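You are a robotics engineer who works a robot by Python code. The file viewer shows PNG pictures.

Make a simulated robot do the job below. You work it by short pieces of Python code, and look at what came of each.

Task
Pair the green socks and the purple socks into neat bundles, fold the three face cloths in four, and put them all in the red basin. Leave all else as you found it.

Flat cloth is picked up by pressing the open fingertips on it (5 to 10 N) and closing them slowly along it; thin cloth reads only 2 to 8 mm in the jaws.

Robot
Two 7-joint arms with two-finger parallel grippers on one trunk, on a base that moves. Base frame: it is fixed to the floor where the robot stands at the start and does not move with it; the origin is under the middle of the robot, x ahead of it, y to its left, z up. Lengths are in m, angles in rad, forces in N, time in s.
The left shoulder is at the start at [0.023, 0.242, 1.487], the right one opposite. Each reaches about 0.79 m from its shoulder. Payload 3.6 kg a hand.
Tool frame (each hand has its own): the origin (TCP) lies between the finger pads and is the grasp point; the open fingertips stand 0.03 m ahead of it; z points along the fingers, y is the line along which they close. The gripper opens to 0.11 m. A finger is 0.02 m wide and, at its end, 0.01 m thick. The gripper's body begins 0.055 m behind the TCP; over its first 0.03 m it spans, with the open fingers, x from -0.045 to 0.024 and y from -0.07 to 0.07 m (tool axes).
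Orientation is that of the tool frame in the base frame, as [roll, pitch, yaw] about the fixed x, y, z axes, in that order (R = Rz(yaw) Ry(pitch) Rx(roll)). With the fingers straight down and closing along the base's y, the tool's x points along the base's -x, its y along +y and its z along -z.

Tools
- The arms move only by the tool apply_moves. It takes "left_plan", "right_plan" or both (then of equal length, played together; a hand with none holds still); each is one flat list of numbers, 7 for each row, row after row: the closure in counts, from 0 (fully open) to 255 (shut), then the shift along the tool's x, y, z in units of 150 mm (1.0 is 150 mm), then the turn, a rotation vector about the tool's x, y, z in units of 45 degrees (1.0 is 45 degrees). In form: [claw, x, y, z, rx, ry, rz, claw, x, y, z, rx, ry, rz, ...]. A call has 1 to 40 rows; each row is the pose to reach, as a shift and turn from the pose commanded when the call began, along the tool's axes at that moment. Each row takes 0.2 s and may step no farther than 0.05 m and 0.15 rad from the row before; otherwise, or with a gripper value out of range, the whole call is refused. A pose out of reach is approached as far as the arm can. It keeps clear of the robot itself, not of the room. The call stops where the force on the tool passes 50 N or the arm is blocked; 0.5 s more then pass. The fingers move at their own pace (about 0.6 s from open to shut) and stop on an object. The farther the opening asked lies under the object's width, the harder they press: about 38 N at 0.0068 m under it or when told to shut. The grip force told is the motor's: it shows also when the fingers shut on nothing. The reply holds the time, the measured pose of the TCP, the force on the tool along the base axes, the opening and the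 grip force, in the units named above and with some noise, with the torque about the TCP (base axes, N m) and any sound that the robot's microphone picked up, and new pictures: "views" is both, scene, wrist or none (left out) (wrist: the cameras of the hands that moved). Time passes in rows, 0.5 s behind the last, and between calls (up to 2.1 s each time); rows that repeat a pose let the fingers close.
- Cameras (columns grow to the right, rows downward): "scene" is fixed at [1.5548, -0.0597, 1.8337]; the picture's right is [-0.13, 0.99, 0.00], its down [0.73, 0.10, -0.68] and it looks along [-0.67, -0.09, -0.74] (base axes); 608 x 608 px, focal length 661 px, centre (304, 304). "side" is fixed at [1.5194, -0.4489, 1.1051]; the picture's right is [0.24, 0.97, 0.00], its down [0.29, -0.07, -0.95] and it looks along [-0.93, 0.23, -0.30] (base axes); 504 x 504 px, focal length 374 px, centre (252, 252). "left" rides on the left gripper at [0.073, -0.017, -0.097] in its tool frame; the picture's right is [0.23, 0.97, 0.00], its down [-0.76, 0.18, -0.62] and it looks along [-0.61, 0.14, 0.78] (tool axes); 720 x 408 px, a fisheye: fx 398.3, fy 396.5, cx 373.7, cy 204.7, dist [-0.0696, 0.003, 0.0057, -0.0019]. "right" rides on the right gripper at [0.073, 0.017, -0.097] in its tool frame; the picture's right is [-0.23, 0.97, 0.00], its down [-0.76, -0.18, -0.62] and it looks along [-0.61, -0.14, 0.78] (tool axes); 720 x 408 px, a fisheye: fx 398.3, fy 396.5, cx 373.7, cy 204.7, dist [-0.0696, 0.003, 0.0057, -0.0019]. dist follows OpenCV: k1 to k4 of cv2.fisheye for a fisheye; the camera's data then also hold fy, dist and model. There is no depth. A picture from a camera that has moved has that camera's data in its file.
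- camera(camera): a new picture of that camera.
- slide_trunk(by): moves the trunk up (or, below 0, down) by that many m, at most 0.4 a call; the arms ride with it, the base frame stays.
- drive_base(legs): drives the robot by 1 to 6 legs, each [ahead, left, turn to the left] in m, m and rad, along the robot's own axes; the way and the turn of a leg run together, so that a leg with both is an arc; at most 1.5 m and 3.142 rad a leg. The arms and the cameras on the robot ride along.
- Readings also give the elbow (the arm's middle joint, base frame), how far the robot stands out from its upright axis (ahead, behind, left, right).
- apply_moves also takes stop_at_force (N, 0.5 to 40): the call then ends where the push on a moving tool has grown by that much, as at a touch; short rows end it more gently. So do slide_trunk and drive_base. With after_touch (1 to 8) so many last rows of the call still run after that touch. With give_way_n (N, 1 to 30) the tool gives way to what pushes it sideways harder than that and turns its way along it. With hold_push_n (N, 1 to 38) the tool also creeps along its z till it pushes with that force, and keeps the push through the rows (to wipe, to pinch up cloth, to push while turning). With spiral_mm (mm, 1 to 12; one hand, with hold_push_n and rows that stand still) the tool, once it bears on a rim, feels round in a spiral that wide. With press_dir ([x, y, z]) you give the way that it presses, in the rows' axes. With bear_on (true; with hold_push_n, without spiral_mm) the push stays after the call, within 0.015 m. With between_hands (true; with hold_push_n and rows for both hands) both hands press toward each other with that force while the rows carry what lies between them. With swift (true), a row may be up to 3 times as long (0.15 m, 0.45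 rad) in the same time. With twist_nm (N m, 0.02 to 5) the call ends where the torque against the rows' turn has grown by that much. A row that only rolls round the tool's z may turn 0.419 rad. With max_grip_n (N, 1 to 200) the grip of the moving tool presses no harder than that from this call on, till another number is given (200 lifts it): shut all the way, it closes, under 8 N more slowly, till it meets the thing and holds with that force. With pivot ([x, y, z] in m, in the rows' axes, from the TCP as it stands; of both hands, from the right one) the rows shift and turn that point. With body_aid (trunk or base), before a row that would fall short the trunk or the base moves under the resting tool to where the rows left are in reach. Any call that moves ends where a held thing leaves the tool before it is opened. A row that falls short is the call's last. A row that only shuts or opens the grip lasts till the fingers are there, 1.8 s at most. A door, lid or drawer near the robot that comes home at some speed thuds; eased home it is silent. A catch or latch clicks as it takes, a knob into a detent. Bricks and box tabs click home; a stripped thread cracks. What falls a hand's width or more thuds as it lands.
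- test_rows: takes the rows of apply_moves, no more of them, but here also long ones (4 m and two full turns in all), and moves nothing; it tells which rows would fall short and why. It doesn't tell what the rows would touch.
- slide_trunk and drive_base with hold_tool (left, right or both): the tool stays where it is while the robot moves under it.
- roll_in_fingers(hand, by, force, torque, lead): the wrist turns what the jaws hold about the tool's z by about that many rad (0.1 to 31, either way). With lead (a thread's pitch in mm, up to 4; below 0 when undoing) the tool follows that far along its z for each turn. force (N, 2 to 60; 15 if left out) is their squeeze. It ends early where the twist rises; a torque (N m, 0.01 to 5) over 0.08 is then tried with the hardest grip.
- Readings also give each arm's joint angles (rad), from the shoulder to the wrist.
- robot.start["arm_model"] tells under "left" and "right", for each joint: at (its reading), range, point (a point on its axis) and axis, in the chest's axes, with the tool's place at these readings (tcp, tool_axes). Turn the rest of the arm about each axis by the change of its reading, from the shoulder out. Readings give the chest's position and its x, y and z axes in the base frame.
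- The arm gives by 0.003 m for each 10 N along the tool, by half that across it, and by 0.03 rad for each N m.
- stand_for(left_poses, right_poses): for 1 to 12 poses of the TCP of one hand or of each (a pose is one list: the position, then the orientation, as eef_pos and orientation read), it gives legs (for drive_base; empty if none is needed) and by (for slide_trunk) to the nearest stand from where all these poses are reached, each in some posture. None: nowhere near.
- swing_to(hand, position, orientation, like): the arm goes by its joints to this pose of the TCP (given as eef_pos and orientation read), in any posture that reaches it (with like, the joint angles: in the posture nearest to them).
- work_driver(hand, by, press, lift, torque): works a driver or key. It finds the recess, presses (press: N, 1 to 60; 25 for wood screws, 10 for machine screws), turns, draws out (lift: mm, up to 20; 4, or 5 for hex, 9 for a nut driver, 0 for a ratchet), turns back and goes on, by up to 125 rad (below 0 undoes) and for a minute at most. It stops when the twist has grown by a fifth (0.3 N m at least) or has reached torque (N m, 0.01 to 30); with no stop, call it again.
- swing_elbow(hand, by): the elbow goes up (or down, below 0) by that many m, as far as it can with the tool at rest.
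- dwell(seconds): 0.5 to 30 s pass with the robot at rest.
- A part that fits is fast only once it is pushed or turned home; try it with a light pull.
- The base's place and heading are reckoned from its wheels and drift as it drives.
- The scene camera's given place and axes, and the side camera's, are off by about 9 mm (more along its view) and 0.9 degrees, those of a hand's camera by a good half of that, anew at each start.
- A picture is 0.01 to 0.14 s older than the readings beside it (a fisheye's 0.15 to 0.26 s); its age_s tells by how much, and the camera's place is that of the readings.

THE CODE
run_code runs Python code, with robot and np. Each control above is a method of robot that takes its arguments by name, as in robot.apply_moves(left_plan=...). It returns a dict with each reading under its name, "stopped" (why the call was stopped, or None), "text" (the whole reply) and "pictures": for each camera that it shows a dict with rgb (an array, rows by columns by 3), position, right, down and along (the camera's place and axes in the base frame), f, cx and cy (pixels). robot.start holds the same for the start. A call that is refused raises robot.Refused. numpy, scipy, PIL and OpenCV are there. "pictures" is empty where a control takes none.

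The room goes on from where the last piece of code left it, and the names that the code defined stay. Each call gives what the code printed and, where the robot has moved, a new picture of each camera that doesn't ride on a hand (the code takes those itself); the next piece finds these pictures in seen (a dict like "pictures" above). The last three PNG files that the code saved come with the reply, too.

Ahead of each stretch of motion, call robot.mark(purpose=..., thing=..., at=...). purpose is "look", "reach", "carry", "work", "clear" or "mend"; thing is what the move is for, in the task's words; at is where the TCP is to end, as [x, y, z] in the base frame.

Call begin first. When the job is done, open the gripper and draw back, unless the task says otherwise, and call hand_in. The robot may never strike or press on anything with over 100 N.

Request:
begin()

```text
The code runs in /workdir/runs/start0.
time: 0.0
left_eef_pos: [0.2801, -0.025, 0.9546]
left_orientation: [3.138, -0.004, 3.139]
left_ft_force: [0.0, 0.0, 0.0]
left_torque: [0.0, 0.0, 0.0]
left_width: 0.1099
left_gripper_force: 0.0
left_joint angles: [0.206, -0.066, -0.916, 1.353, 0.709, -1.857, 1.496]
left_elbow: [0.1009, 0.198, 1.1859]
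right_eef_pos: [0.3111, -0.3615, 0.9167]
right_orientation: [-3.141, 0.009, -3.134]
right_ft_force: [0.0, 0.0, 0.0]
right_torque: [0.0, 0.0, 0.0]
right_width: 0.1099
right_gripper_force: 0.1
right_joint angles: [0.044, 0.672, -0.501, 1.436, 1.047, -1.401, 0.71]
right_elbow: [0.057, -0.425, 1.2351]
trunk travel left (down, up): [-0.6, 0.163]
robot x, y, heading: [0.0007, -0.0017, -0.0]
stands out: [0.37, 0.27, 0.3, 0.5]
chest position: [0.0028, -0.0004, 1.4866]
chest axes: [[1.0, 0.0, -0.0073], [0.0, 1.0, 0.0002], [0.0073, -0.0002, 1.0]]
at 0 s; pictures: scene, side
```

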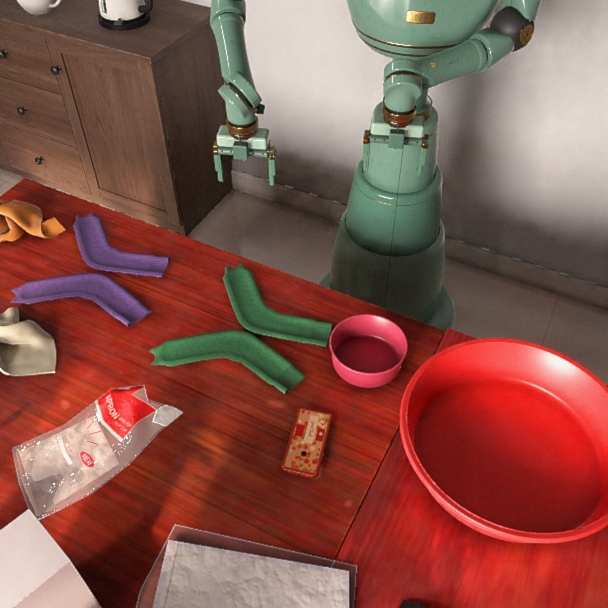

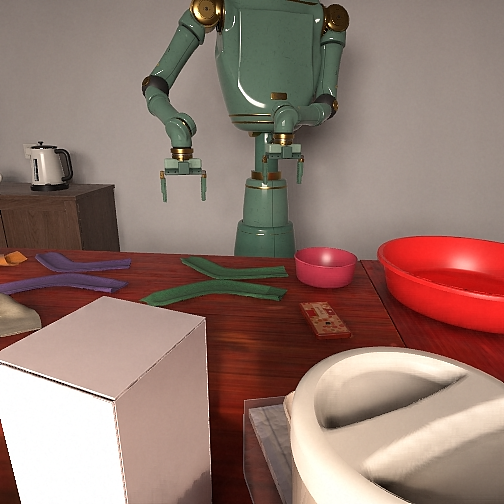

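```python
from PIL import Image
import cv2, json
print(robot.start.keys())
print(json.dumps(robot.start['arm_model'], default=str))
P={}
for c in ['scene','side','left','right']:
    r=robot.camera(camera=c)
    P[c]=r['pictures'][c]
    print(c,{k:v for k,v in P[c].items() if k!='rgb'})
def sv(n,a,s=1):
    im=Image.fromarray(a)
    if s!=1: im=im.resize((int(im.width*s),int(im.height*s)),Image.LANCZOS)
    im.save(n)
sv('scene.png',P['scene']['rgb'],2)
sv('side.png',P['side']['rgb'],2)
sv('hands.png',np.vstack([P['left']['rgb'],P['right']['rgb']]),1.5)
print(r['text'])
```

```text
dict_keys(['stopped', 'text', 'time', 'left_eef_pos', 'left_orientation', 'left_ft_force', 'left_torque', 'left_width', 'left_gripper_force', 'left_joint angles', 'left_elbow', 'right_eef_pos', 'right_orientation', 'right_ft_force', 'right_torque', 'right_width', 'right_gripper_force', 'right_joint angles', 'right_elbow', 'trunk travel left (down, up)', 'robot x, y, heading', 'stands out', 'chest position', 'chest axes', 'pictures', 'arm_model'])
{"left": {"at": [0.20665, -0.0658, -0.9156, 1.35333, 0.70825, -1.85755, 1.49505], "range": [[-1.15192, 2.96706], [-0.40143, 2.56563], [-2.56563, 2.56563], [0.03491, 2.51327], [-2.86234, 2.86234], [-2.86234, 2.86234], [-3.00197, 3.00197]], "point": [[0.0197, 0.1739, 0.0002], [0.0197, 0.242, 0.0002], [0.0388, 0.2358, -0.0912], [0.1007, 0.1984, -0.2993], [0.1596, 0.129, -0.3318], [0.2802, -0.0251, -0.3394], [0.2804, -0.0249, -0.3944]], "axis": [[0.0, -1.0, 0.0002], [0.9787, 0.0, 0.2054], [-0.2049, 0.0659, 0.9766], [-0.7843, -0.608, -0.1236], [-0.616, 0.7868, 0.0387], [-0.8654, -0.0663, 0.4967], [-0.0038, -0.0036, 1.0]], "slides": [false, false, false, false, false, false, false], "tcp": [0.2809, -0.0244, -0.5294], "tool_axes": [[-1.0, 0.0012, -0.0038],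 [0.0012, 1.0, 0.0036], [0.0038, 0.0036, -1.0]]}, "right": {"at": [0.04416, 0.67178, -0.50021, 1.43606, 1.04807, -1.40185, 0.70965], "range": [[-1.15192, 2.96706], [-0.40143, 2.56563], [-2.56563, 2.56563], [0.03491, 2.51327], [-2.86234, 2.86234], [-2.86234, 2.86234], [-3.00197, 3.00197]], "point": [[0.0197, -0.1734, 0.0003], [0.0197, -0.2414, 0.0003], [0.0229, -0.2997, -0.0729], [0.0564, -0.4247, -0.2512], [0.1356, -0.4176, -0.3061], [0.3092, -0.3612, -0.3771], [0.3101, -0.3612, -0.432]], "axis": [[0.0, -1.0, 0.0002], [-0.999, 0.0, -0.0443], [0.0347, -0.6226, -0.7818], [0.455, -0.6867, 0.567], [0.8864, 0.2883, -0.3621], [0.5762, -0.6534, -0.4911], [0.016, 0.0001, -0.9999]], "slides": [false, false, false, false, false, false, false], "tcp": [0.3123, -0.3611, -0.567], "tool_axes": [[-0.9999, -0.0062, -0.016], [-0.0062, 1.0, 0.0], [0.016, 0.0001, -0.9999]]}}
scene {'position': array([ 1.5548, -0.0597,  1.8337]), 'right': array([-0.1333,  0.9911,  0.    ]), 'down': array([ 0.731 ,  0.0983, -0.6753]), 'along': array([-0.6693, -0.09  , -0.7375]), 'f': 660.7, 'cx': 304.0, 'cy': 304.0, 'age_s': 0.072}
side {'position': array([ 1.5194, -0.4489,  1.1051]), 'right': array([0.242 , 0.9703, 0.    ]), 'down': array([ 0.292 , -0.0728, -0.9537]), 'along': array([-0.9253,  0.2308, -0.3009]), 'f': 373.8, 'cx': 252.0, 'cy': 252.0, 'age_s': 0.101}
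left {'position': array([ 0.2079, -0.0424,  1.0527]), 'right': array([-0.2266,  0.974 ,  0.0054]), 'down': array([0.7642, 0.1743, 0.6209]), 'along': array([ 0.6039,  0.1449, -0.7838]), 'f': 398.3, 'cx': 373.7, 'cy': 204.7, 'fy': 396.5, 'dist': array([-0.0696,  0.003 ,  0.0057, -0.0019]), 'model': 'fisheye', 'age_s': 0.167}
right {'position': array([ 0.2368, -0.345 ,  1.0138]), 'right': array([0.2209, 0.9753, 0.003 ]), 'down': array([ 0.7577, -0.1736,  0.6292]), 'along': array([ 0.6141, -0.1367, -0.7773]), 'f': 398.3, 'cx': 373.7, 'cy': 204.7, 'fy': 396.5, 'dist': array([-0.0696,  0.003 ,  0.0057, -0.0019]), 'model': 'fisheye', 'age_s': 0.204}
taken
at 0 s; pictures: scene.png, side.png, hands.png
```

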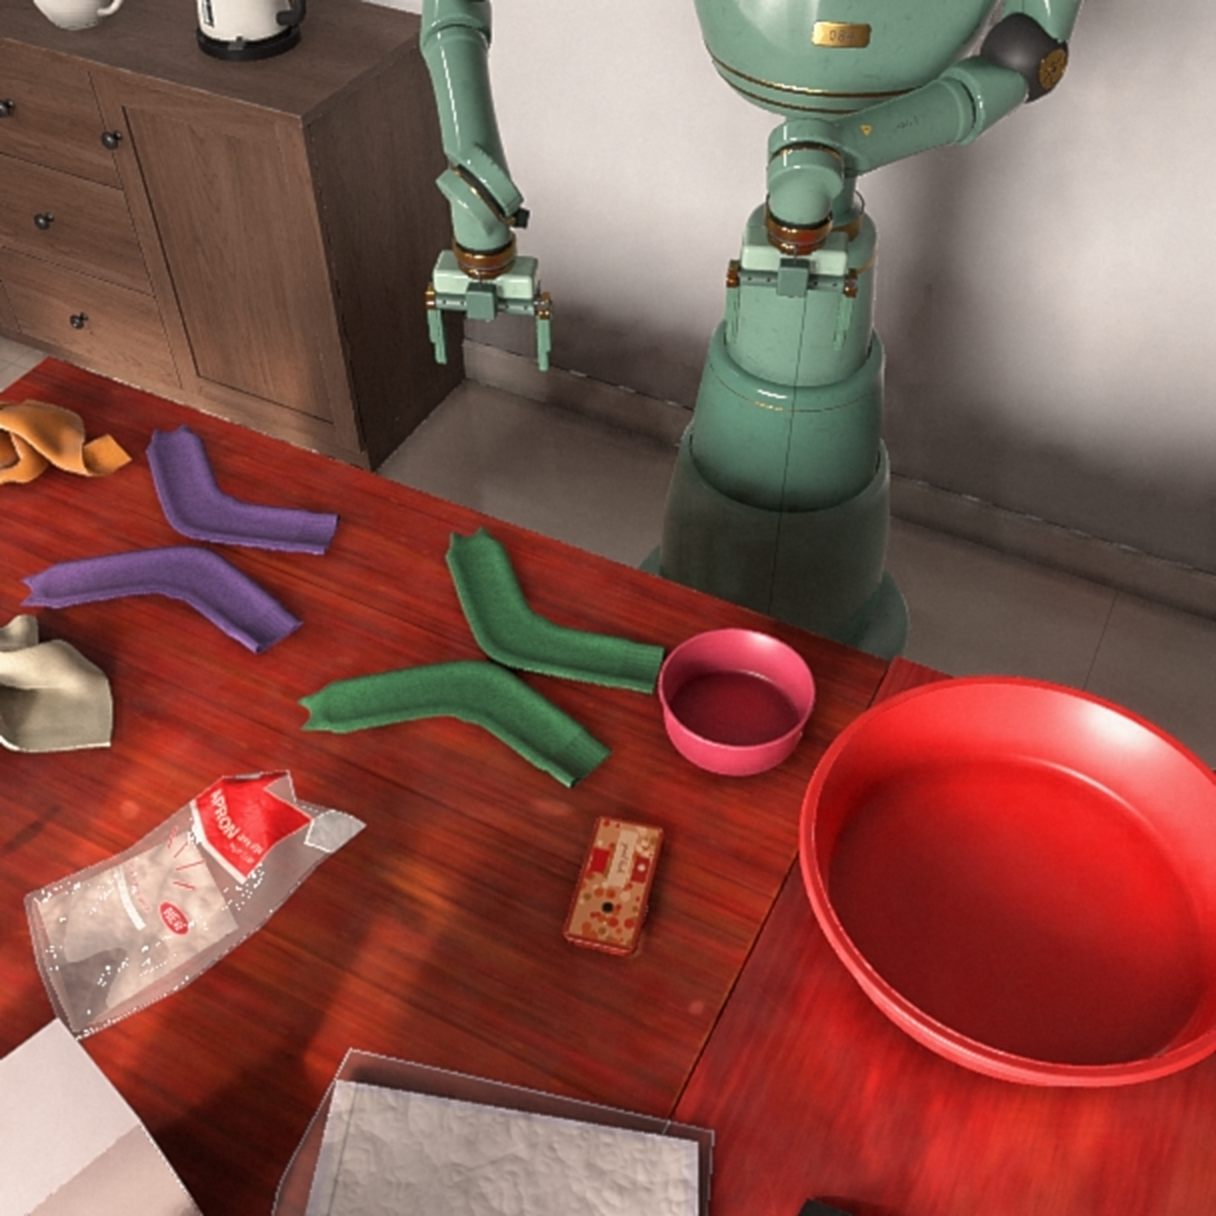

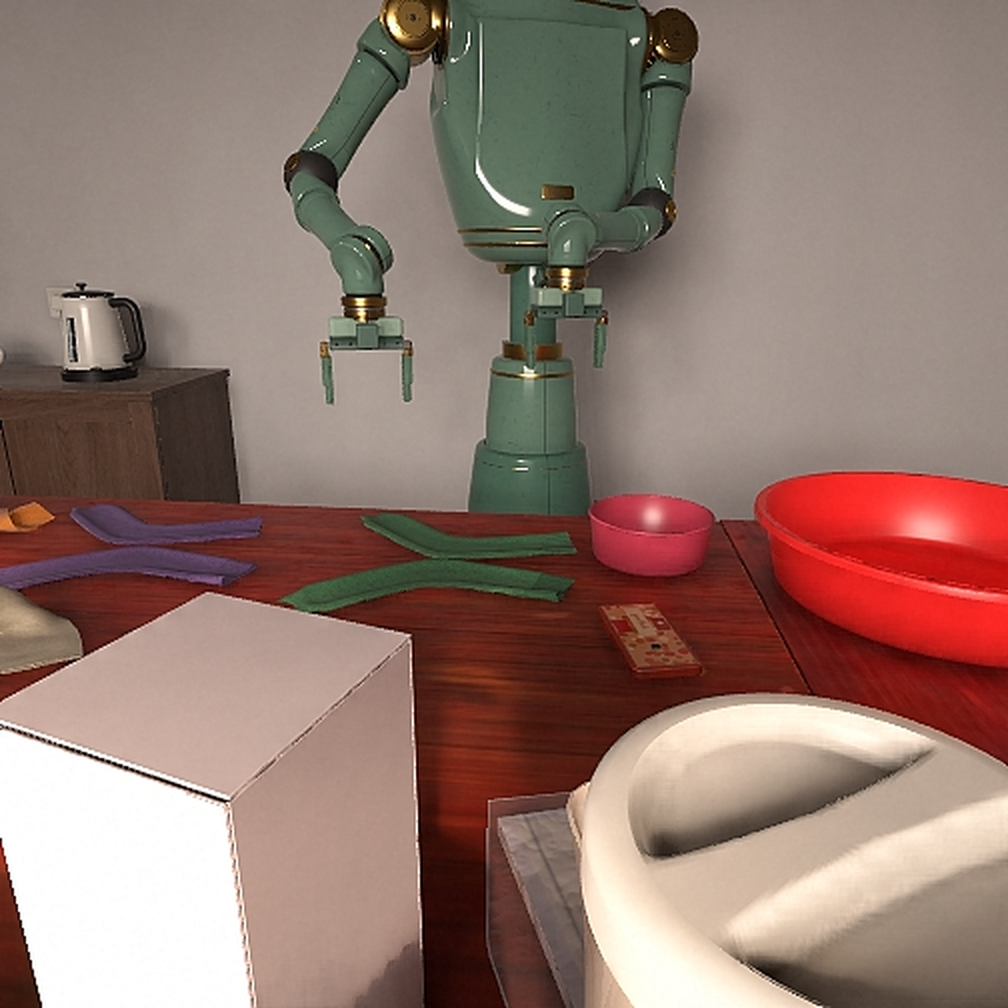

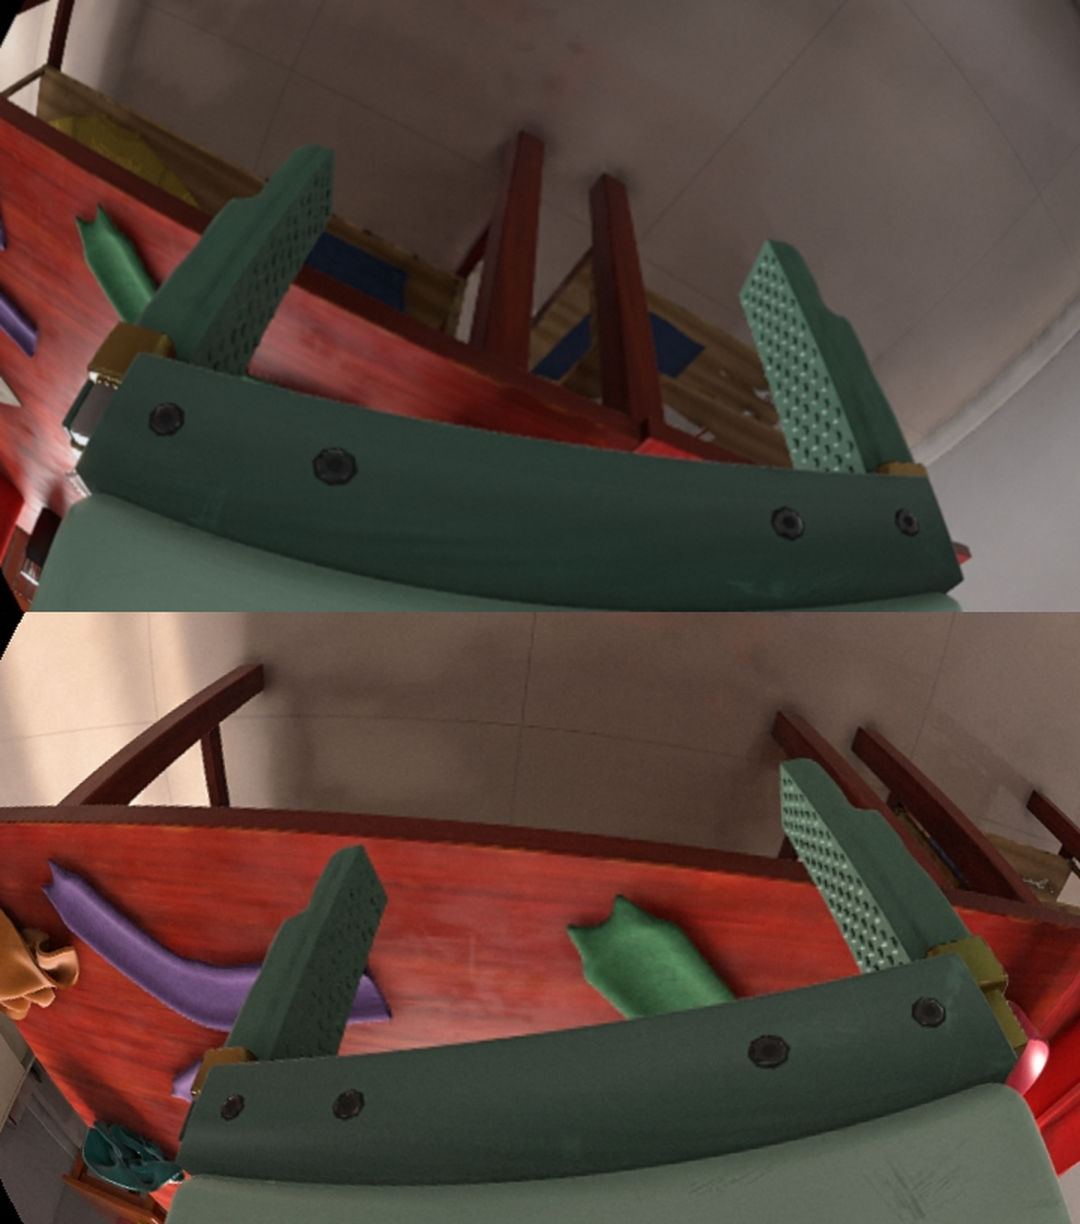

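```python
from scipy.spatial.transform import Rotation as Rot
def ray(c,u,v):
    if c.get('model')=='fisheye':
        K=np.array([[c['f'],0,c['cx']],[0,c['fy'],c['cy']],[0,0,1.]])
        x=(u-c['cx'])/c['f']; y=(v-c['cy'])/c['fy']; td=np.hypot(x,y); k=c['dist']; t=td
        for _ in range(20):
            f=t*(1+k[0]*t**2+k[1]*t**4+k[2]*t**6+k[3]*t**8)-td
            t-=f/(1+3*k[0]*t**2+5*k[1]*t**4+7*k[2]*t**6+9*k[3]*t**8)
        s=np.sin(t)/max(td,1e-9)
        d=x*s*c['right']+y*s*c['down']+np.cos(t)*c['along']
    else:
        d=(u-c['cx'])/c['f']*c['right']+(v-c['cy'])/c['f']*c['down']+c['along']
    return np.array(c['position']),d/np.linalg.norm(d)
def proj(c,X):
    X=np.asarray(X,float)-c['position']
    x=X@c['right'];y=X@c['down'];z=X@c['along']
    if c.get('model')=='fisheye':
        r=np.hypot(x,y);t=np.arctan2(r,z);k=c['dist']
        td=t*(1+k[0]*t**2+k[1]*t**4+k[2]*t**6+k[3]*t**8)
        td=np.where(t>1.45,99,td)
        s=td/np.maximum(r,1e-9)
        return np.stack([c['cx']+c['f']*x*s,c['cy']+c['fy']*y*s],-1)
    z=np.where(z<1e-3,1e-6,z)
    return np.stack([c['cx']+c['f']*x/z,c['cy']+c['f']*y/z],-1)
def onz(c,u,v,z):
    o,d=ray(c,u,v); return o+d*(z-o[2])/d[2]
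def tri(*obs):
    A=np.zeros((3,3));b=np.zeros(3);R=[]
    for c,u,v in obs:
        o,d=ray(c,u,v);M=np.eye(3)-np.outer(d,d);A+=M;b+=M@o;R.append((o,M))
    X=np.linalg.solve(A,b)
    return X,[float(np.linalg.norm(M@(X-o))) for o,M in R]
np.set_printoptions(precision=4,suppress=True)
S,D,L,R_=P['scene'],P['side'],P['left'],P['right']
for a,b in [((663,648),(570,532)),((655,693),(577,552)),((610,752),(574,579)),((573,786),(561,600)),((337,515),(262,517)),((323,554),(260,535)),((301,623),(257,565)),((893,660),(717,521)),((302,727),(300,612))]:
    print(tri((S,a[0]/2,a[1]/2),(D,b[0]/2,b[1]/2)))
print('right cam')
print(tri((S,482/2,529/2),(R_,619/1.5,(896-612)/1.5)))
print(tri((S,451/2,533/2),(R_,569/1.5,(927-612)/1.5)))
print(tri((S,323/2,554/2),(R_,391/1.5,(1020-612)/1.5)))
print(tri((S,185/2,426/2),(R_,50/1.5,(859-612)/1.5)))
print('tips', tri((S,440/2,362/2),(D,329/2,403/2)), tri((S,544/2,369/2),(D,408/2,401/2)))
```

```text
(array([ 0.6295, -0.1298,  0.7656]), [0.006833325521043381, 0.006833325521043471])
(array([ 0.681 , -0.1347,  0.7552]), [0.009984965283792047, 0.009984965283791947])
(array([ 0.7658, -0.1697,  0.7577]), [0.008357636456489948, 0.008357636456490155])
(array([ 0.8099, -0.2004,  0.7545]), [0.007859287600302236, 0.007859287600302273])
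(array([ 0.484 , -0.5298,  0.7722]), [0.0076644691947446815, 0.0076644691947446745])
(array([ 0.5436, -0.53  ,  0.7668]), [0.007172879965980362, 0.00717287996598051])
(array([ 0.6466, -0.5267,  0.7643]), [0.008316626351977007, 0.008316626351977127])
(array([0.5923, 0.1146, 0.7464]), [0.011121170747064006, 0.011121170747063973])
(array([ 0.7855, -0.48  ,  0.7639]), [0.0038058199358905853, 0.0038058199358902973])
right cam
(array([ 0.4494, -0.3586,  0.7333]), [0.0016370250350160017, 0.001637025035016154])
(array([ 0.464 , -0.3924,  0.736 ]), [0.0021439280057750634, 0.0021439280057750417])
(array([ 0.5199, -0.5347,  0.7377]), [0.00018366154551829991, 0.00018366154551820326])
(array([ 0.3078, -0.7816,  0.73  ]), [0.0011595037037753155, 0.0011595037037754406])
tips (array([ 0.3505, -0.4254,  0.904 ]), [0.009062195590770115, 0.009062195590769937]) (array([ 0.3433, -0.3042,  0.901 ]), [0.00844726363706496, 0.008447263637064982])
at 0 s; pictures: none, as the robot has not moved
```

```python
def top(c,z,x0,x1,y0,y1,res=0.002,grid=0.1):
    # picture: up = +x, left = +y (as the robot sees it)
    xs=np.arange(x1,x0,-res);ys=np.arange(y1,y0,-res)
    X,Y=np.meshgrid(xs,ys,indexing='ij')
    uv=proj(c,np.stack([X,Y,np.full_like(X,z)],-1)).astype(np.float32)
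    im=cv2.remap(c['rgb'],uv[...,0],uv[...,1],cv2.INTER_CUBIC)
    im=np.ascontiguousarray(im)
    if grid:
        ov=im.copy()
        for x in np.arange(np.ceil(x0/grid)*grid,x1,grid):
            r=int(round((x1-x)/res));cv2.line(ov,(0,r),(im.shape[1],r),(255,255,255),1);cv2.putText(im,'%.2f'%x,(2,r-2),0,0.4,(255,255,0),1);cv2.putText(ov,'%.2f'%x,(2,r-2),0,0.4,(255,255,0),1)
        for y in np.arange(np.ceil(y0/grid)*grid,y1,grid):
            q=int(round((y1-y)/res));cv2.line(ov,(q,0),(q,im.shape[0]),(255,255,255),1);cv2.putText(im,'%.2f'%y,(q+2,12),0,0.4,(255,255,0),1);cv2.putText(ov,'%.2f'%y,(q+2,12),0,0.4,(255,255,0),1)
        im=cv2.addWeighted(im,0.7,ov,0.3,0)
    return im
sv('top_scene.png',top(S,0.74,0.1,1.5,-1.3,0.7,0.0016))
sv('top_right.png',top(R_,0.74,0.0,1.4,-1.7,0.3,0.0016))
sv('right_zoom.png',R_['rgb'][150:408,0:260],4)
```

```text
at 0 s; pictures: top_scene.png, top_right.png, right_zoom.png
```

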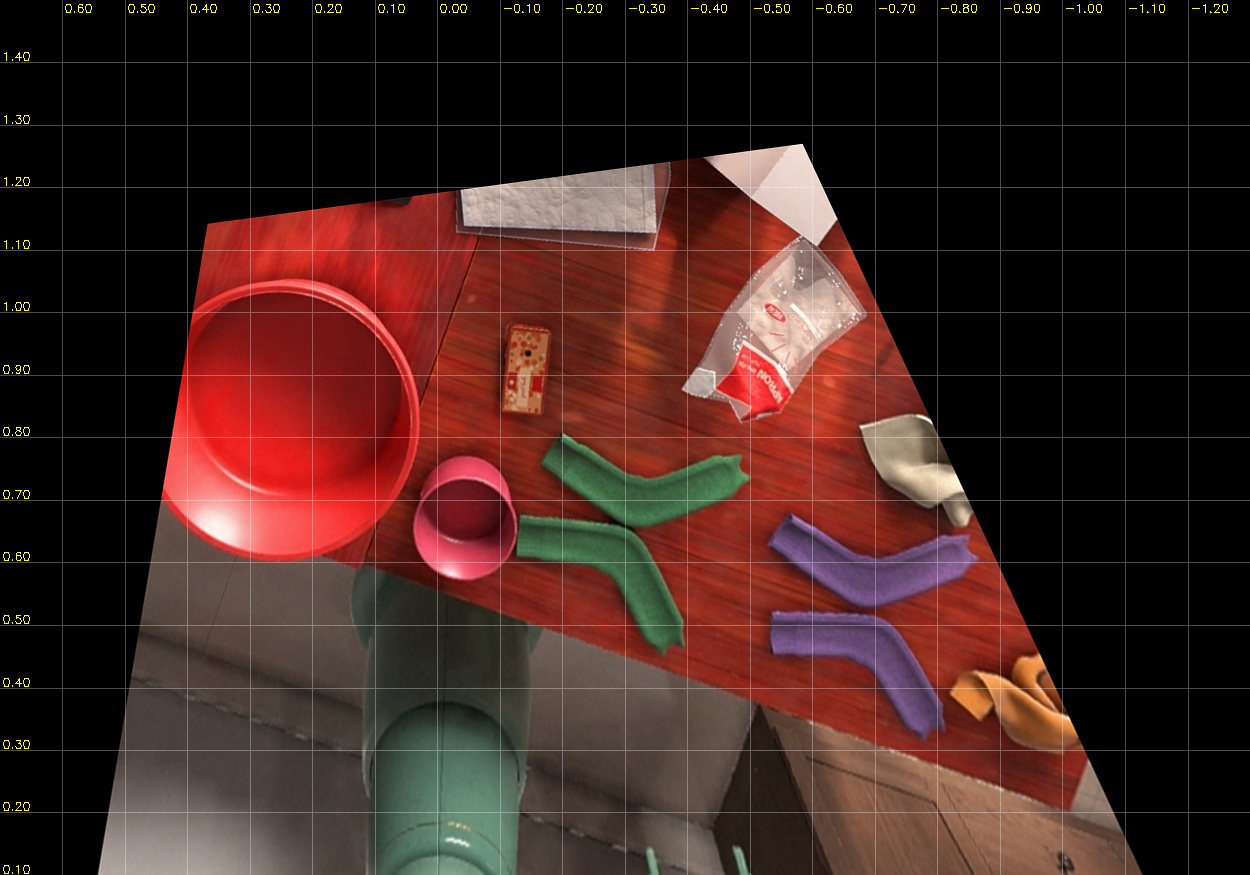

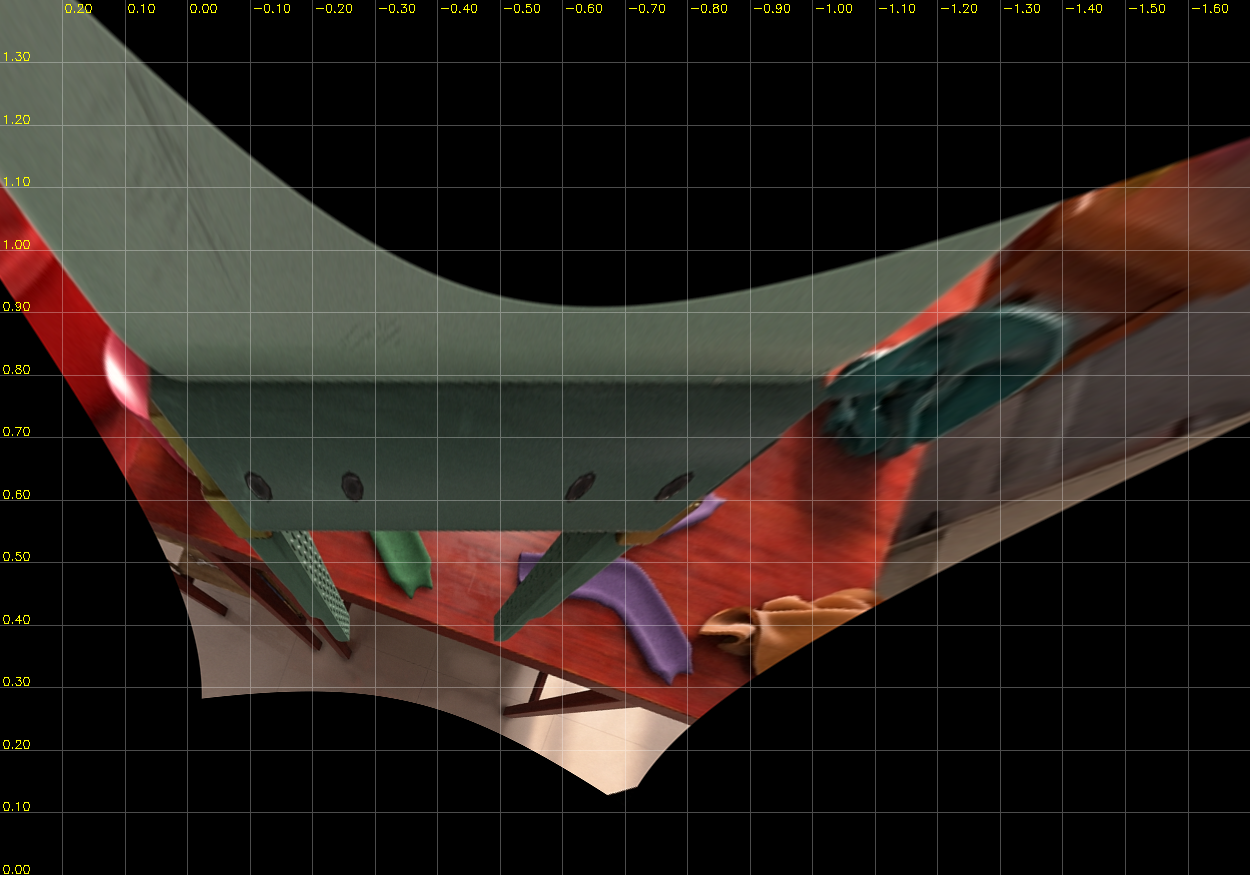

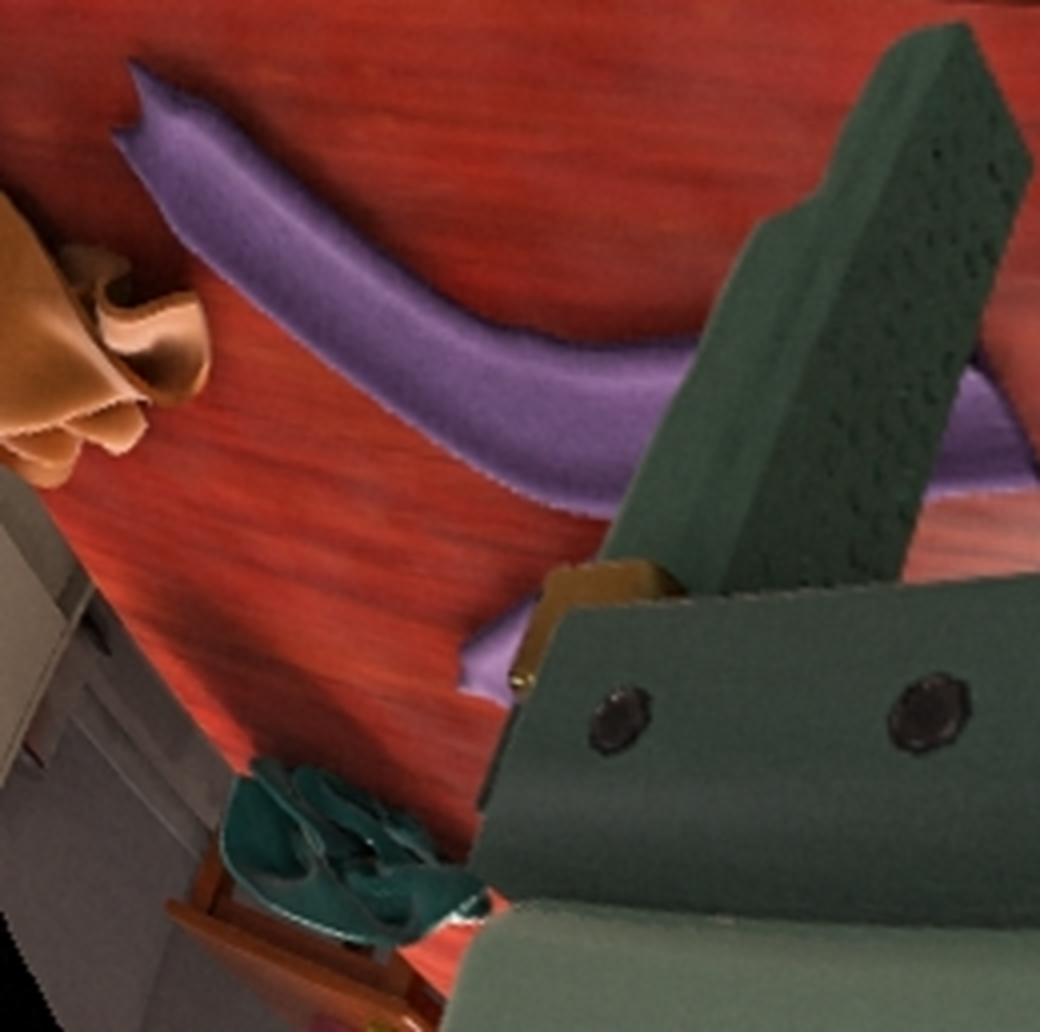

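```python
sv('floorL.png',top(L,0.0,-0.2,1.8,-1.5,1.2,0.003,0.2))
sv('floorR.png',top(R_,0.0,-0.2,1.8,-1.8,0.9,0.003,0.2))
e0=onz(S,48/2,358/2,0.74);e1=onz(S,893/2,660/2,0.74);print(e0,e1,np.arctan2(*(e1-e0)[:2]))
TH=-np.arctan2(*(e1-e0)[:2])
def ori(yaw): return [np.pi,0,np.pi+yaw]
for lp,rp in [([[0.64,-0.15,0.77]+ori(TH),[0.78,-0.19,0.77]+ori(TH),[0.78,-0.19,0.95]+ori(TH)],[[0.75,-0.48,0.77]+ori(TH),[0.47,-0.37,0.77]+ori(TH)])]:
    r=robot.stand_for(left_poses=lp,right_poses=rp);print(r)
```

```text
[ 0.2075 -1.0079  0.74  ] [0.5968 0.123  0.74  ] 0.33150936450745755
{'stopped': None, 'text': 'legs: [[0.3, -0.15, 0.0], [0.0, 0.0, -0.262]]\nby: -0.3', 'legs': [[0.3, -0.15, 0.0], [0.0, 0.0, -0.262]], 'by': -0.3, 'pictures': {}}
at 0 s; pictures: scene, side, floorL.png, floorR.png
```

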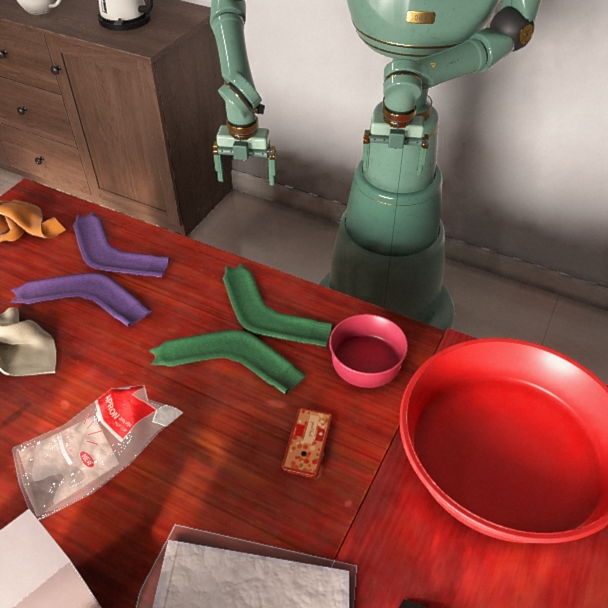

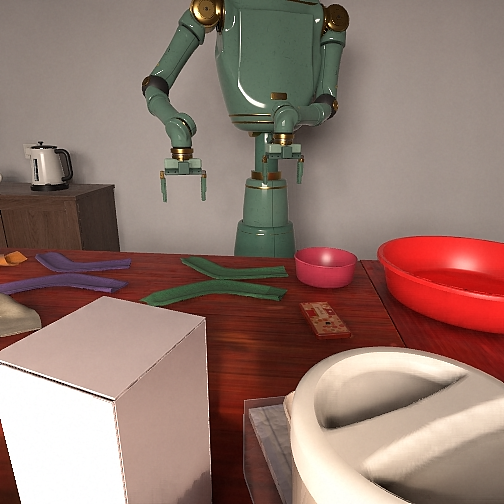

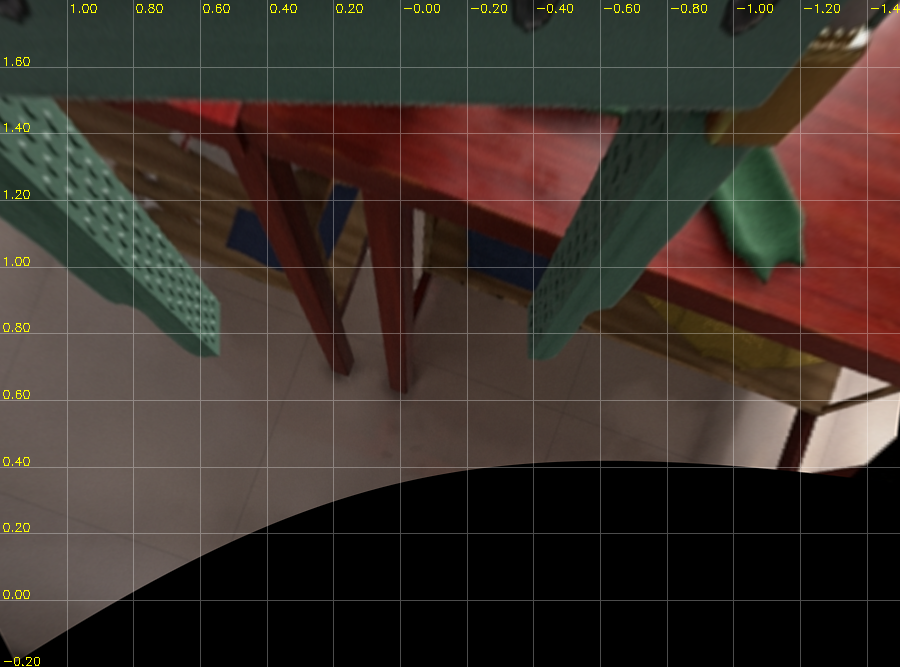

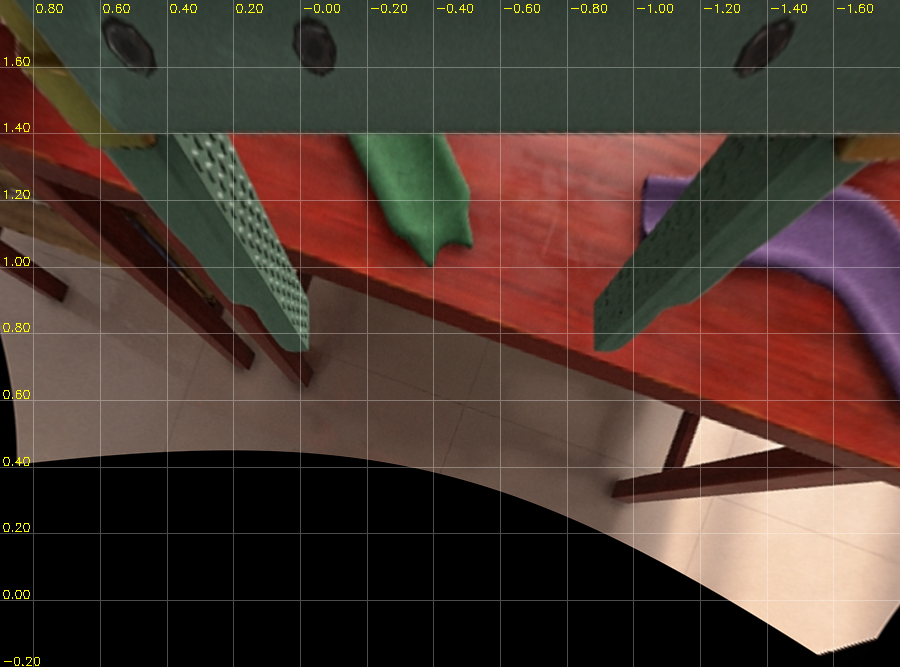

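```python
def avg(cam,n=4):
    ps=[robot.camera(camera=cam)['pictures'][cam] for _ in range(n)]
    p=dict(ps[-1]);p['rgb']=np.mean([q['rgb'].astype(np.float32) for q in ps],0).astype(np.uint8);return p
def Rm(o): return Rot.from_euler('xyz',o).as_matrix()
def tips(r,h):
    R=Rm(r[h+'_orientation']);p=np.array(r[h+'_eef_pos']);w=r[h+'_width']
    return [p+R@np.array([0,s*(w/2+0.005),0.03]) for s in (1,-1)]
def crop(c,u0,v0,u1,v1,s=6,pts=None,tick=10):
    a=cv2.resize(c['rgb'][v0:v1,u0:u1],None,fx=s,fy=s,interpolation=cv2.INTER_CUBIC)
    for u in range((u0//tick+1)*tick,u1,tick):
        x=int((u-u0)*s);cv2.line(a,(x,0),(x,6),(255,255,0),1)
        if u%(2*tick)==0: cv2.putText(a,str(u),(x-10,18),0,0.4,(255,255,0),1)
    for v in range((v0//tick+1)*tick,v1,tick):
        y=int((v-v0)*s);cv2.line(a,(0,y),(6,y),(255,255,0),1)
        if v%(2*tick)==0: cv2.putText(a,str(v),(8,y+4),0,0.4,(255,255,0),1)
    if pts is not None:
        for X in pts:
            u,v=proj(c,X);cv2.drawMarker(a,(int((u-u0)*s),int((v-v0)*s)),(0,255,255),cv2.MARKER_CROSS,10,1)
    return a
S=avg('scene');D=avg('side')
st=robot.start
T0=tips(st,'left')+tips(st,'right')
print(T0,[proj(S,t) for t in T0],[proj(D,t) for t in T0])
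sv('a.png',crop(S,200,110,450,200,5,T0));sv('b.png',crop(D,150,130,320,215,7,T0))
sv('c.png',crop(S,0,195,345,405,4))
```

```text
[array([0.2801, 0.0351, 0.9248]), array([ 0.2798, -0.0848,  0.9244]), array([ 0.3109, -0.3016,  0.8867]), array([ 0.3118, -0.4215,  0.8867])] [array([419.0635, 169.3681]), array([366.7862, 165.2913]), array([272.5529, 179.1041]), array([222.4705, 175.1919])] [array([300.3205, 187.881 ]), array([267.491 , 189.1528]), array([206.1178, 204.3421]), array([168.525, 206.004])]
at 0 s; pictures: a.png, b.png, c.png
```

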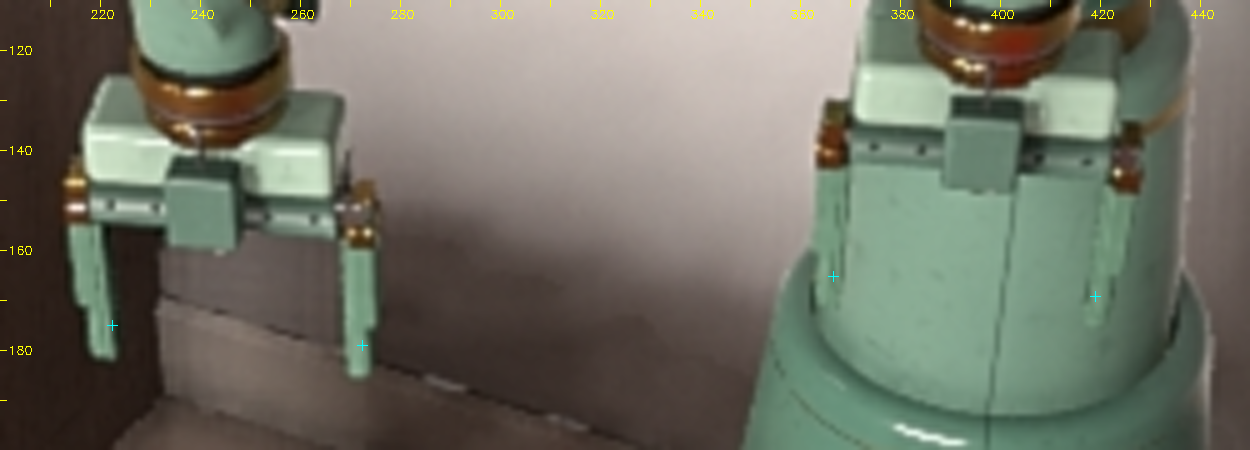

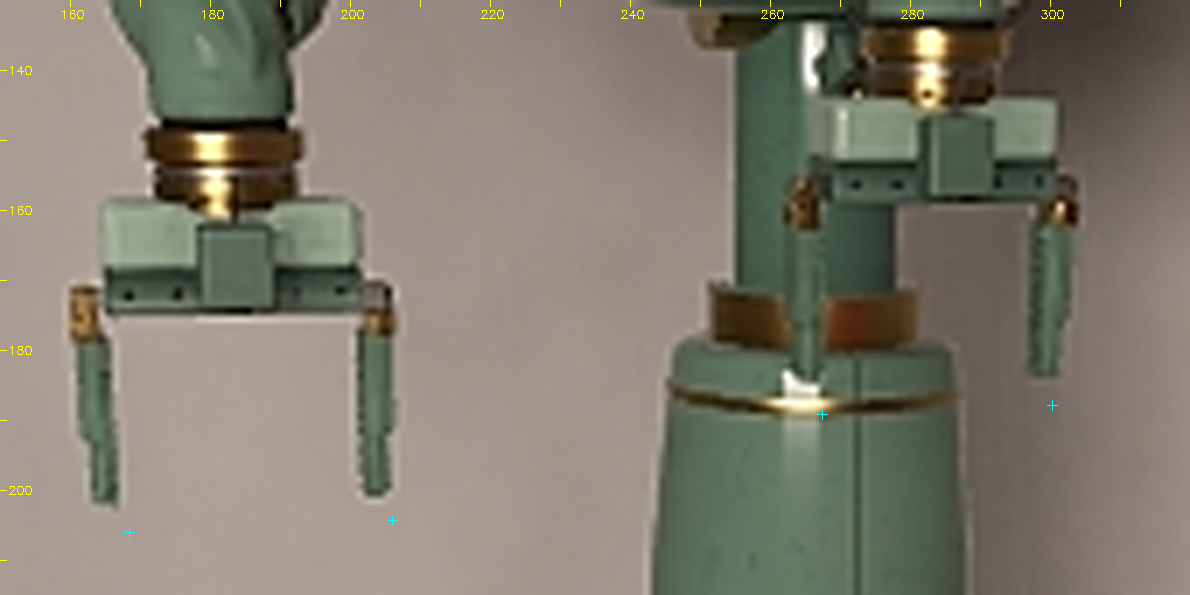

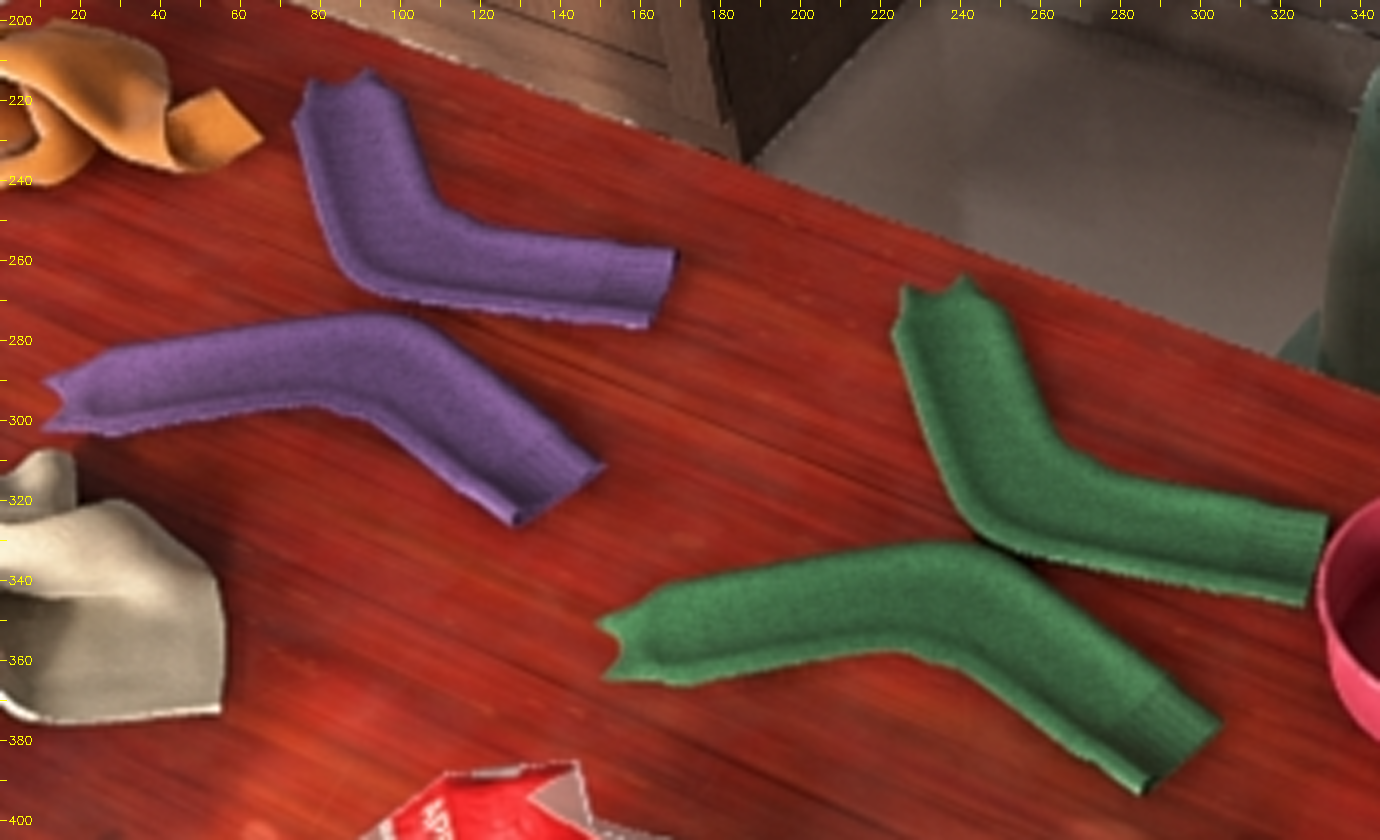

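```python
from scipy.optimize import least_squares
def adj(c,p):
    c=dict(c);R=Rot.from_rotvec(p[3:6]).as_matrix()
    c['position']=np.array(c['position'])+p[:3]
    for k in('right','down','along'): c[k]=R@np.array(c[k])
    return c
fx=np.array([0.01,0,0])
KN=[('S',T0[2]+fx,(271.5,185.5)),('S',T0[3]+fx,(220.5,182)),('S',T0[0]+fx,(419,175.5)),
    ('D',T0[2]+fx,(203.6,200.9)),('D',T0[3]+fx,(165,202.3)),('D',T0[0]+fx,(298.8,184)),('D',T0[1]+fx,(265.3,184.5))]
# table points (height above table, observations)
TP=[(0.012,[('S',(332,323.5)),('D',(285,266))]),(0.0,[('S',(326,347)),('D',(288.5,277))]),(0.012,[('S',(305.5,376)),('D',(287,289.5))]),
    (0.0,[('S',(286,393.5)),('D',(280.5,300.5))]),(0.01,[('S',(170,257.5)),('D',(131,258.5))]),(0.003,[('S',(162,277)),('D',(130,267.5)),('R',(391/1.5,408/1.5))]),
    (0.01,[('S',(151.5,311.5)),('D',(128.5,282.5))]),(0.01,[('S',(241.5,263.5)),('R',(619/1.5,284/1.5))]),(0.01,[('S',(225.5,266.5)),('R',(569/1.5,315/1.5))]),
    (0.01,[('S',(92,212)),('R',(32.5,165))]),(0.01,[('S',(77,215)),('R',(28,183))]),(0.0,[('S',(446.5,330)),('D',(358.5,260.5))])]
RAW={'S':S,'D':D,'R':R_}
def fit():
    def un(p): return {'S':adj(RAW['S'],p[0:6]),'D':adj(RAW['D'],p[6:12]),'R':adj(RAW['R'],p[12:18])}
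    def res(p):
        C=un(p);r=[]
        for i,s in enumerate((1,1,0.6)): r+=list(p[6*i:6*i+3]/(0.007*s))+list(p[6*i+3:6*i+6]/(0.011*s))
        for k,X,uv in KN: r+=list((proj(C[k],X)-uv)/1.2)
        for j,(h,ob) in enumerate(TP):
            X=np.array([p[19+2*j],p[20+2*j],p[18]+h])
            for k,uv in ob: r+=list((proj(C[k],X)-uv)/1.5)
        if ZK: r.append((p[18]-ZK)/0.001)
        return r
    p0=np.r_[np.zeros(18),0.74,np.concatenate([onz(S,*ob[0][1],0.74)[:2] for h,ob in TP])]
    o=least_squares(res,p0);print('cost',o.cost,o.x[:19]);return o.x
ZK=None
CP=fit();ZT=CP[18]
Sc=adj(S,CP[:6]);Dc=adj(D,CP[6:12])
print('plate',tri((Sc,841/2,35/2),(Dc,558/2,192/2)))
for v in (262,240): 
    o,d=ray(Dc,545/2,v/2);print(o+d*(0.08-o[0])/d[0])
e0=onz(Sc,48/2,358/2,ZT);e1=onz(Sc,893/2,660/2,ZT);TH=-np.arctan2(*(e1-e0)[:2]);print(e0,e1,TH)
A=np.array([np.cos(TH),np.sin(TH),0]);B=np.array([-np.sin(TH),np.cos(TH),0]);Z=np.array([0,0,1.])
def W(a,b,h=0): return a*A+b*B+(ZT+h)*Z
def AB(X): X=np.asarray(X);return np.array([X@A,X@B,X[2]-ZT])
print(AB(e0),AB(e1))
def ttop(c,a0,a1,b0,b1,h=0.0,res=0.001,grid=0.05,pts=None):
    As=np.arange(a1,a0,-res);Bs=np.arange(b1,b0,-res)
    aa,bb=np.meshgrid(As,Bs,indexing='ij')
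    uv=proj(c,aa[...,None]*A+bb[...,None]*B+(ZT+h)*Z).astype(np.float32)
    im=np.ascontiguousarray(cv2.remap(c['rgb'],uv[...,0],uv[...,1],cv2.INTER_CUBIC))
    ov=im.copy()
    xs=np.arange(np.ceil(a0/grid)*grid,a1,grid);ys=np.arange(np.ceil(b0/grid)*grid,b1,grid)
    for x in xs: r=int(round((a1-x)/res));cv2.line(ov,(0,r),(im.shape[1],r),(255,255,255),1)
    for y in ys: q=int(round((b1-y)/res));cv2.line(ov,(q,0),(q,im.shape[0]),(255,255,255),1)
    im=cv2.addWeighted(im,0.78,ov,0.22,0)
    for x in xs: cv2.putText(im,'%.2f'%x,(2,int(round((a1-x)/res))-2),0,0.4,(255,255,0),1)
    for y in ys: cv2.putText(im,'%.2f'%y,(int(round((b1-y)/res))+2,12),0,0.4,(255,255,0),1)
    for p in (pts or []): cv2.drawMarker(im,(int((b1-p[1])/res),int((a1-p[0])/res)),(0,255,255),cv2.MARKER_CROSS,12,1)
    return im
sv('t.png',ttop(Sc,0.48,1.2,-0.92,0.35,0.005))
```

```text
cost 12.018472013313346 [-0.0022 -0.0018 -0.0017 -0.0007  0.0056 -0.0025  0.0004  0.0007 -0.0032
  0.0033 -0.0102 -0.0059  0.001  -0.0011  0.0027 -0.0063  0.004   0.0024
  0.737 ]
plate (array([0.1433, 0.0015, 1.2199]), [0.0014093377135023803, 0.0014093377135024085])
[0.08   0.001  1.0999]
[0.08   0.0001 1.1397]
[ 0.1849 -1.0154  0.737 ] [0.5831 0.1239 0.737 ] -0.33625716139288403
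[ 0.5096 -0.8975  0.    ] [0.5096 0.3094 0.    ]
at 0 s; pictures: t.png
```

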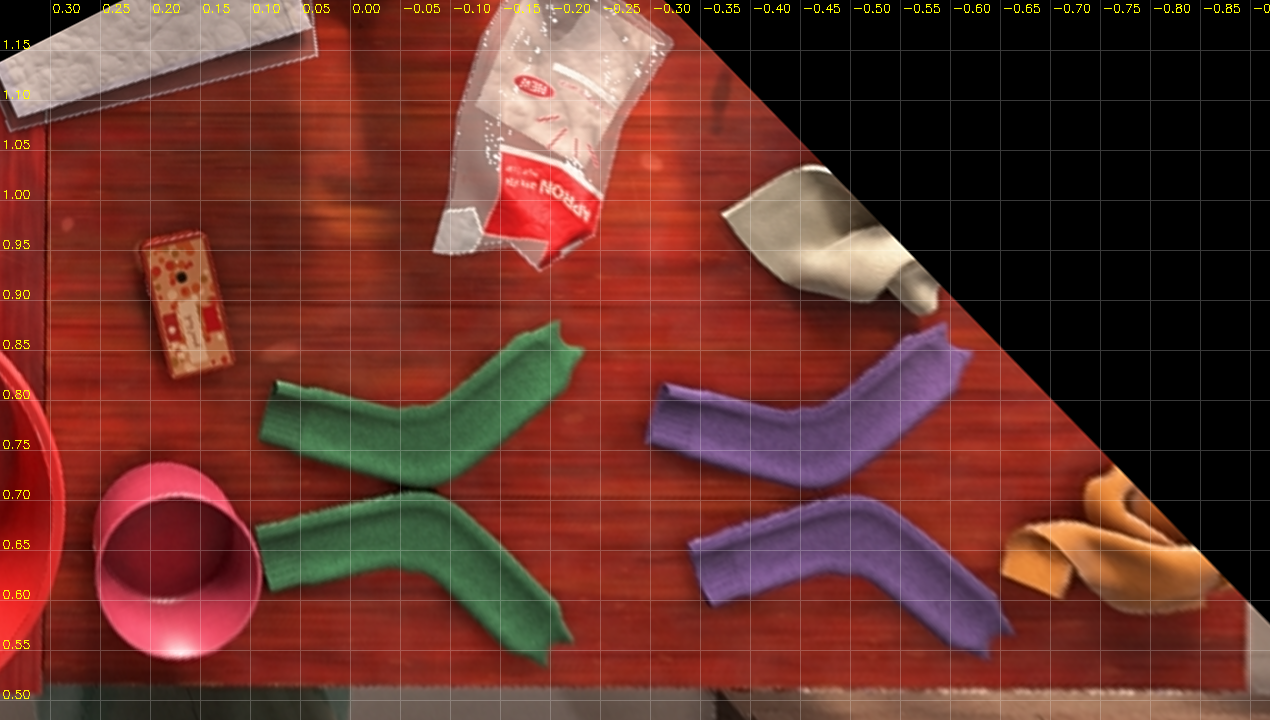

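```python
Lh=avg('left');Rh=avg('right')
def tp(r,h,p): return np.array(r[h+'_eef_pos'])+Rm(r[h+'_orientation'])@np.array(p)
ims=[]
for h,c in(('left',Lh),('right',Rh)):
    pts=[tp(st,h,[x,y,0.03]) for x in(-0.01,0.01) for y in(-0.055,0.055)]+[tp(st,h,[0.01,y,0.03]) for y in(-0.065,0.065)]
    print(h,[proj(c,p).round(1) for p in pts])
    row=[]
    for p in pts[:2]:
        u,v=proj(c,p).astype(int);row.append(crop(c,u-50,v-55,u+50,v+25,6,pts))
    ims.append(np.hstack(row))
sv('a.png',np.vstack(ims))
print(robot.camera(camera='side').keys())
print('bowl rim',[AB(tri((Sc,a[0]/2,a[1]/2),(Dc,b[0]/2,b[1]/2))[0]) for a,b in [((658,690),(587,512)),((815,700),(715,518))]])
print('basin rim',AB(tri((Sc,800/2,835/2),(Dc,755/2,505/2))[0]))
```

```text
left [array([229.8, 144.1]), array([496.1, 195.3]), array([232.4,  98. ]), array([515. , 156.3]), array([207.8,  94.6]), array([535.5, 162. ])]
right [array([251.5, 197.4]), array([517.3, 146.1]), array([232.5, 158.5]), array([514.8, 100.3]), array([212.1, 164.1]), array([539.3,  96.8])]
dict_keys(['stopped', 'text', 'taken', 'pictures'])
bowl rim [array([0.712 , 0.1136, 0.07  ]), array([0.6466, 0.2685, 0.0524])]
basin rim [0.8296 0.2962 0.1165]
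at 0 s; pictures: a.png
```

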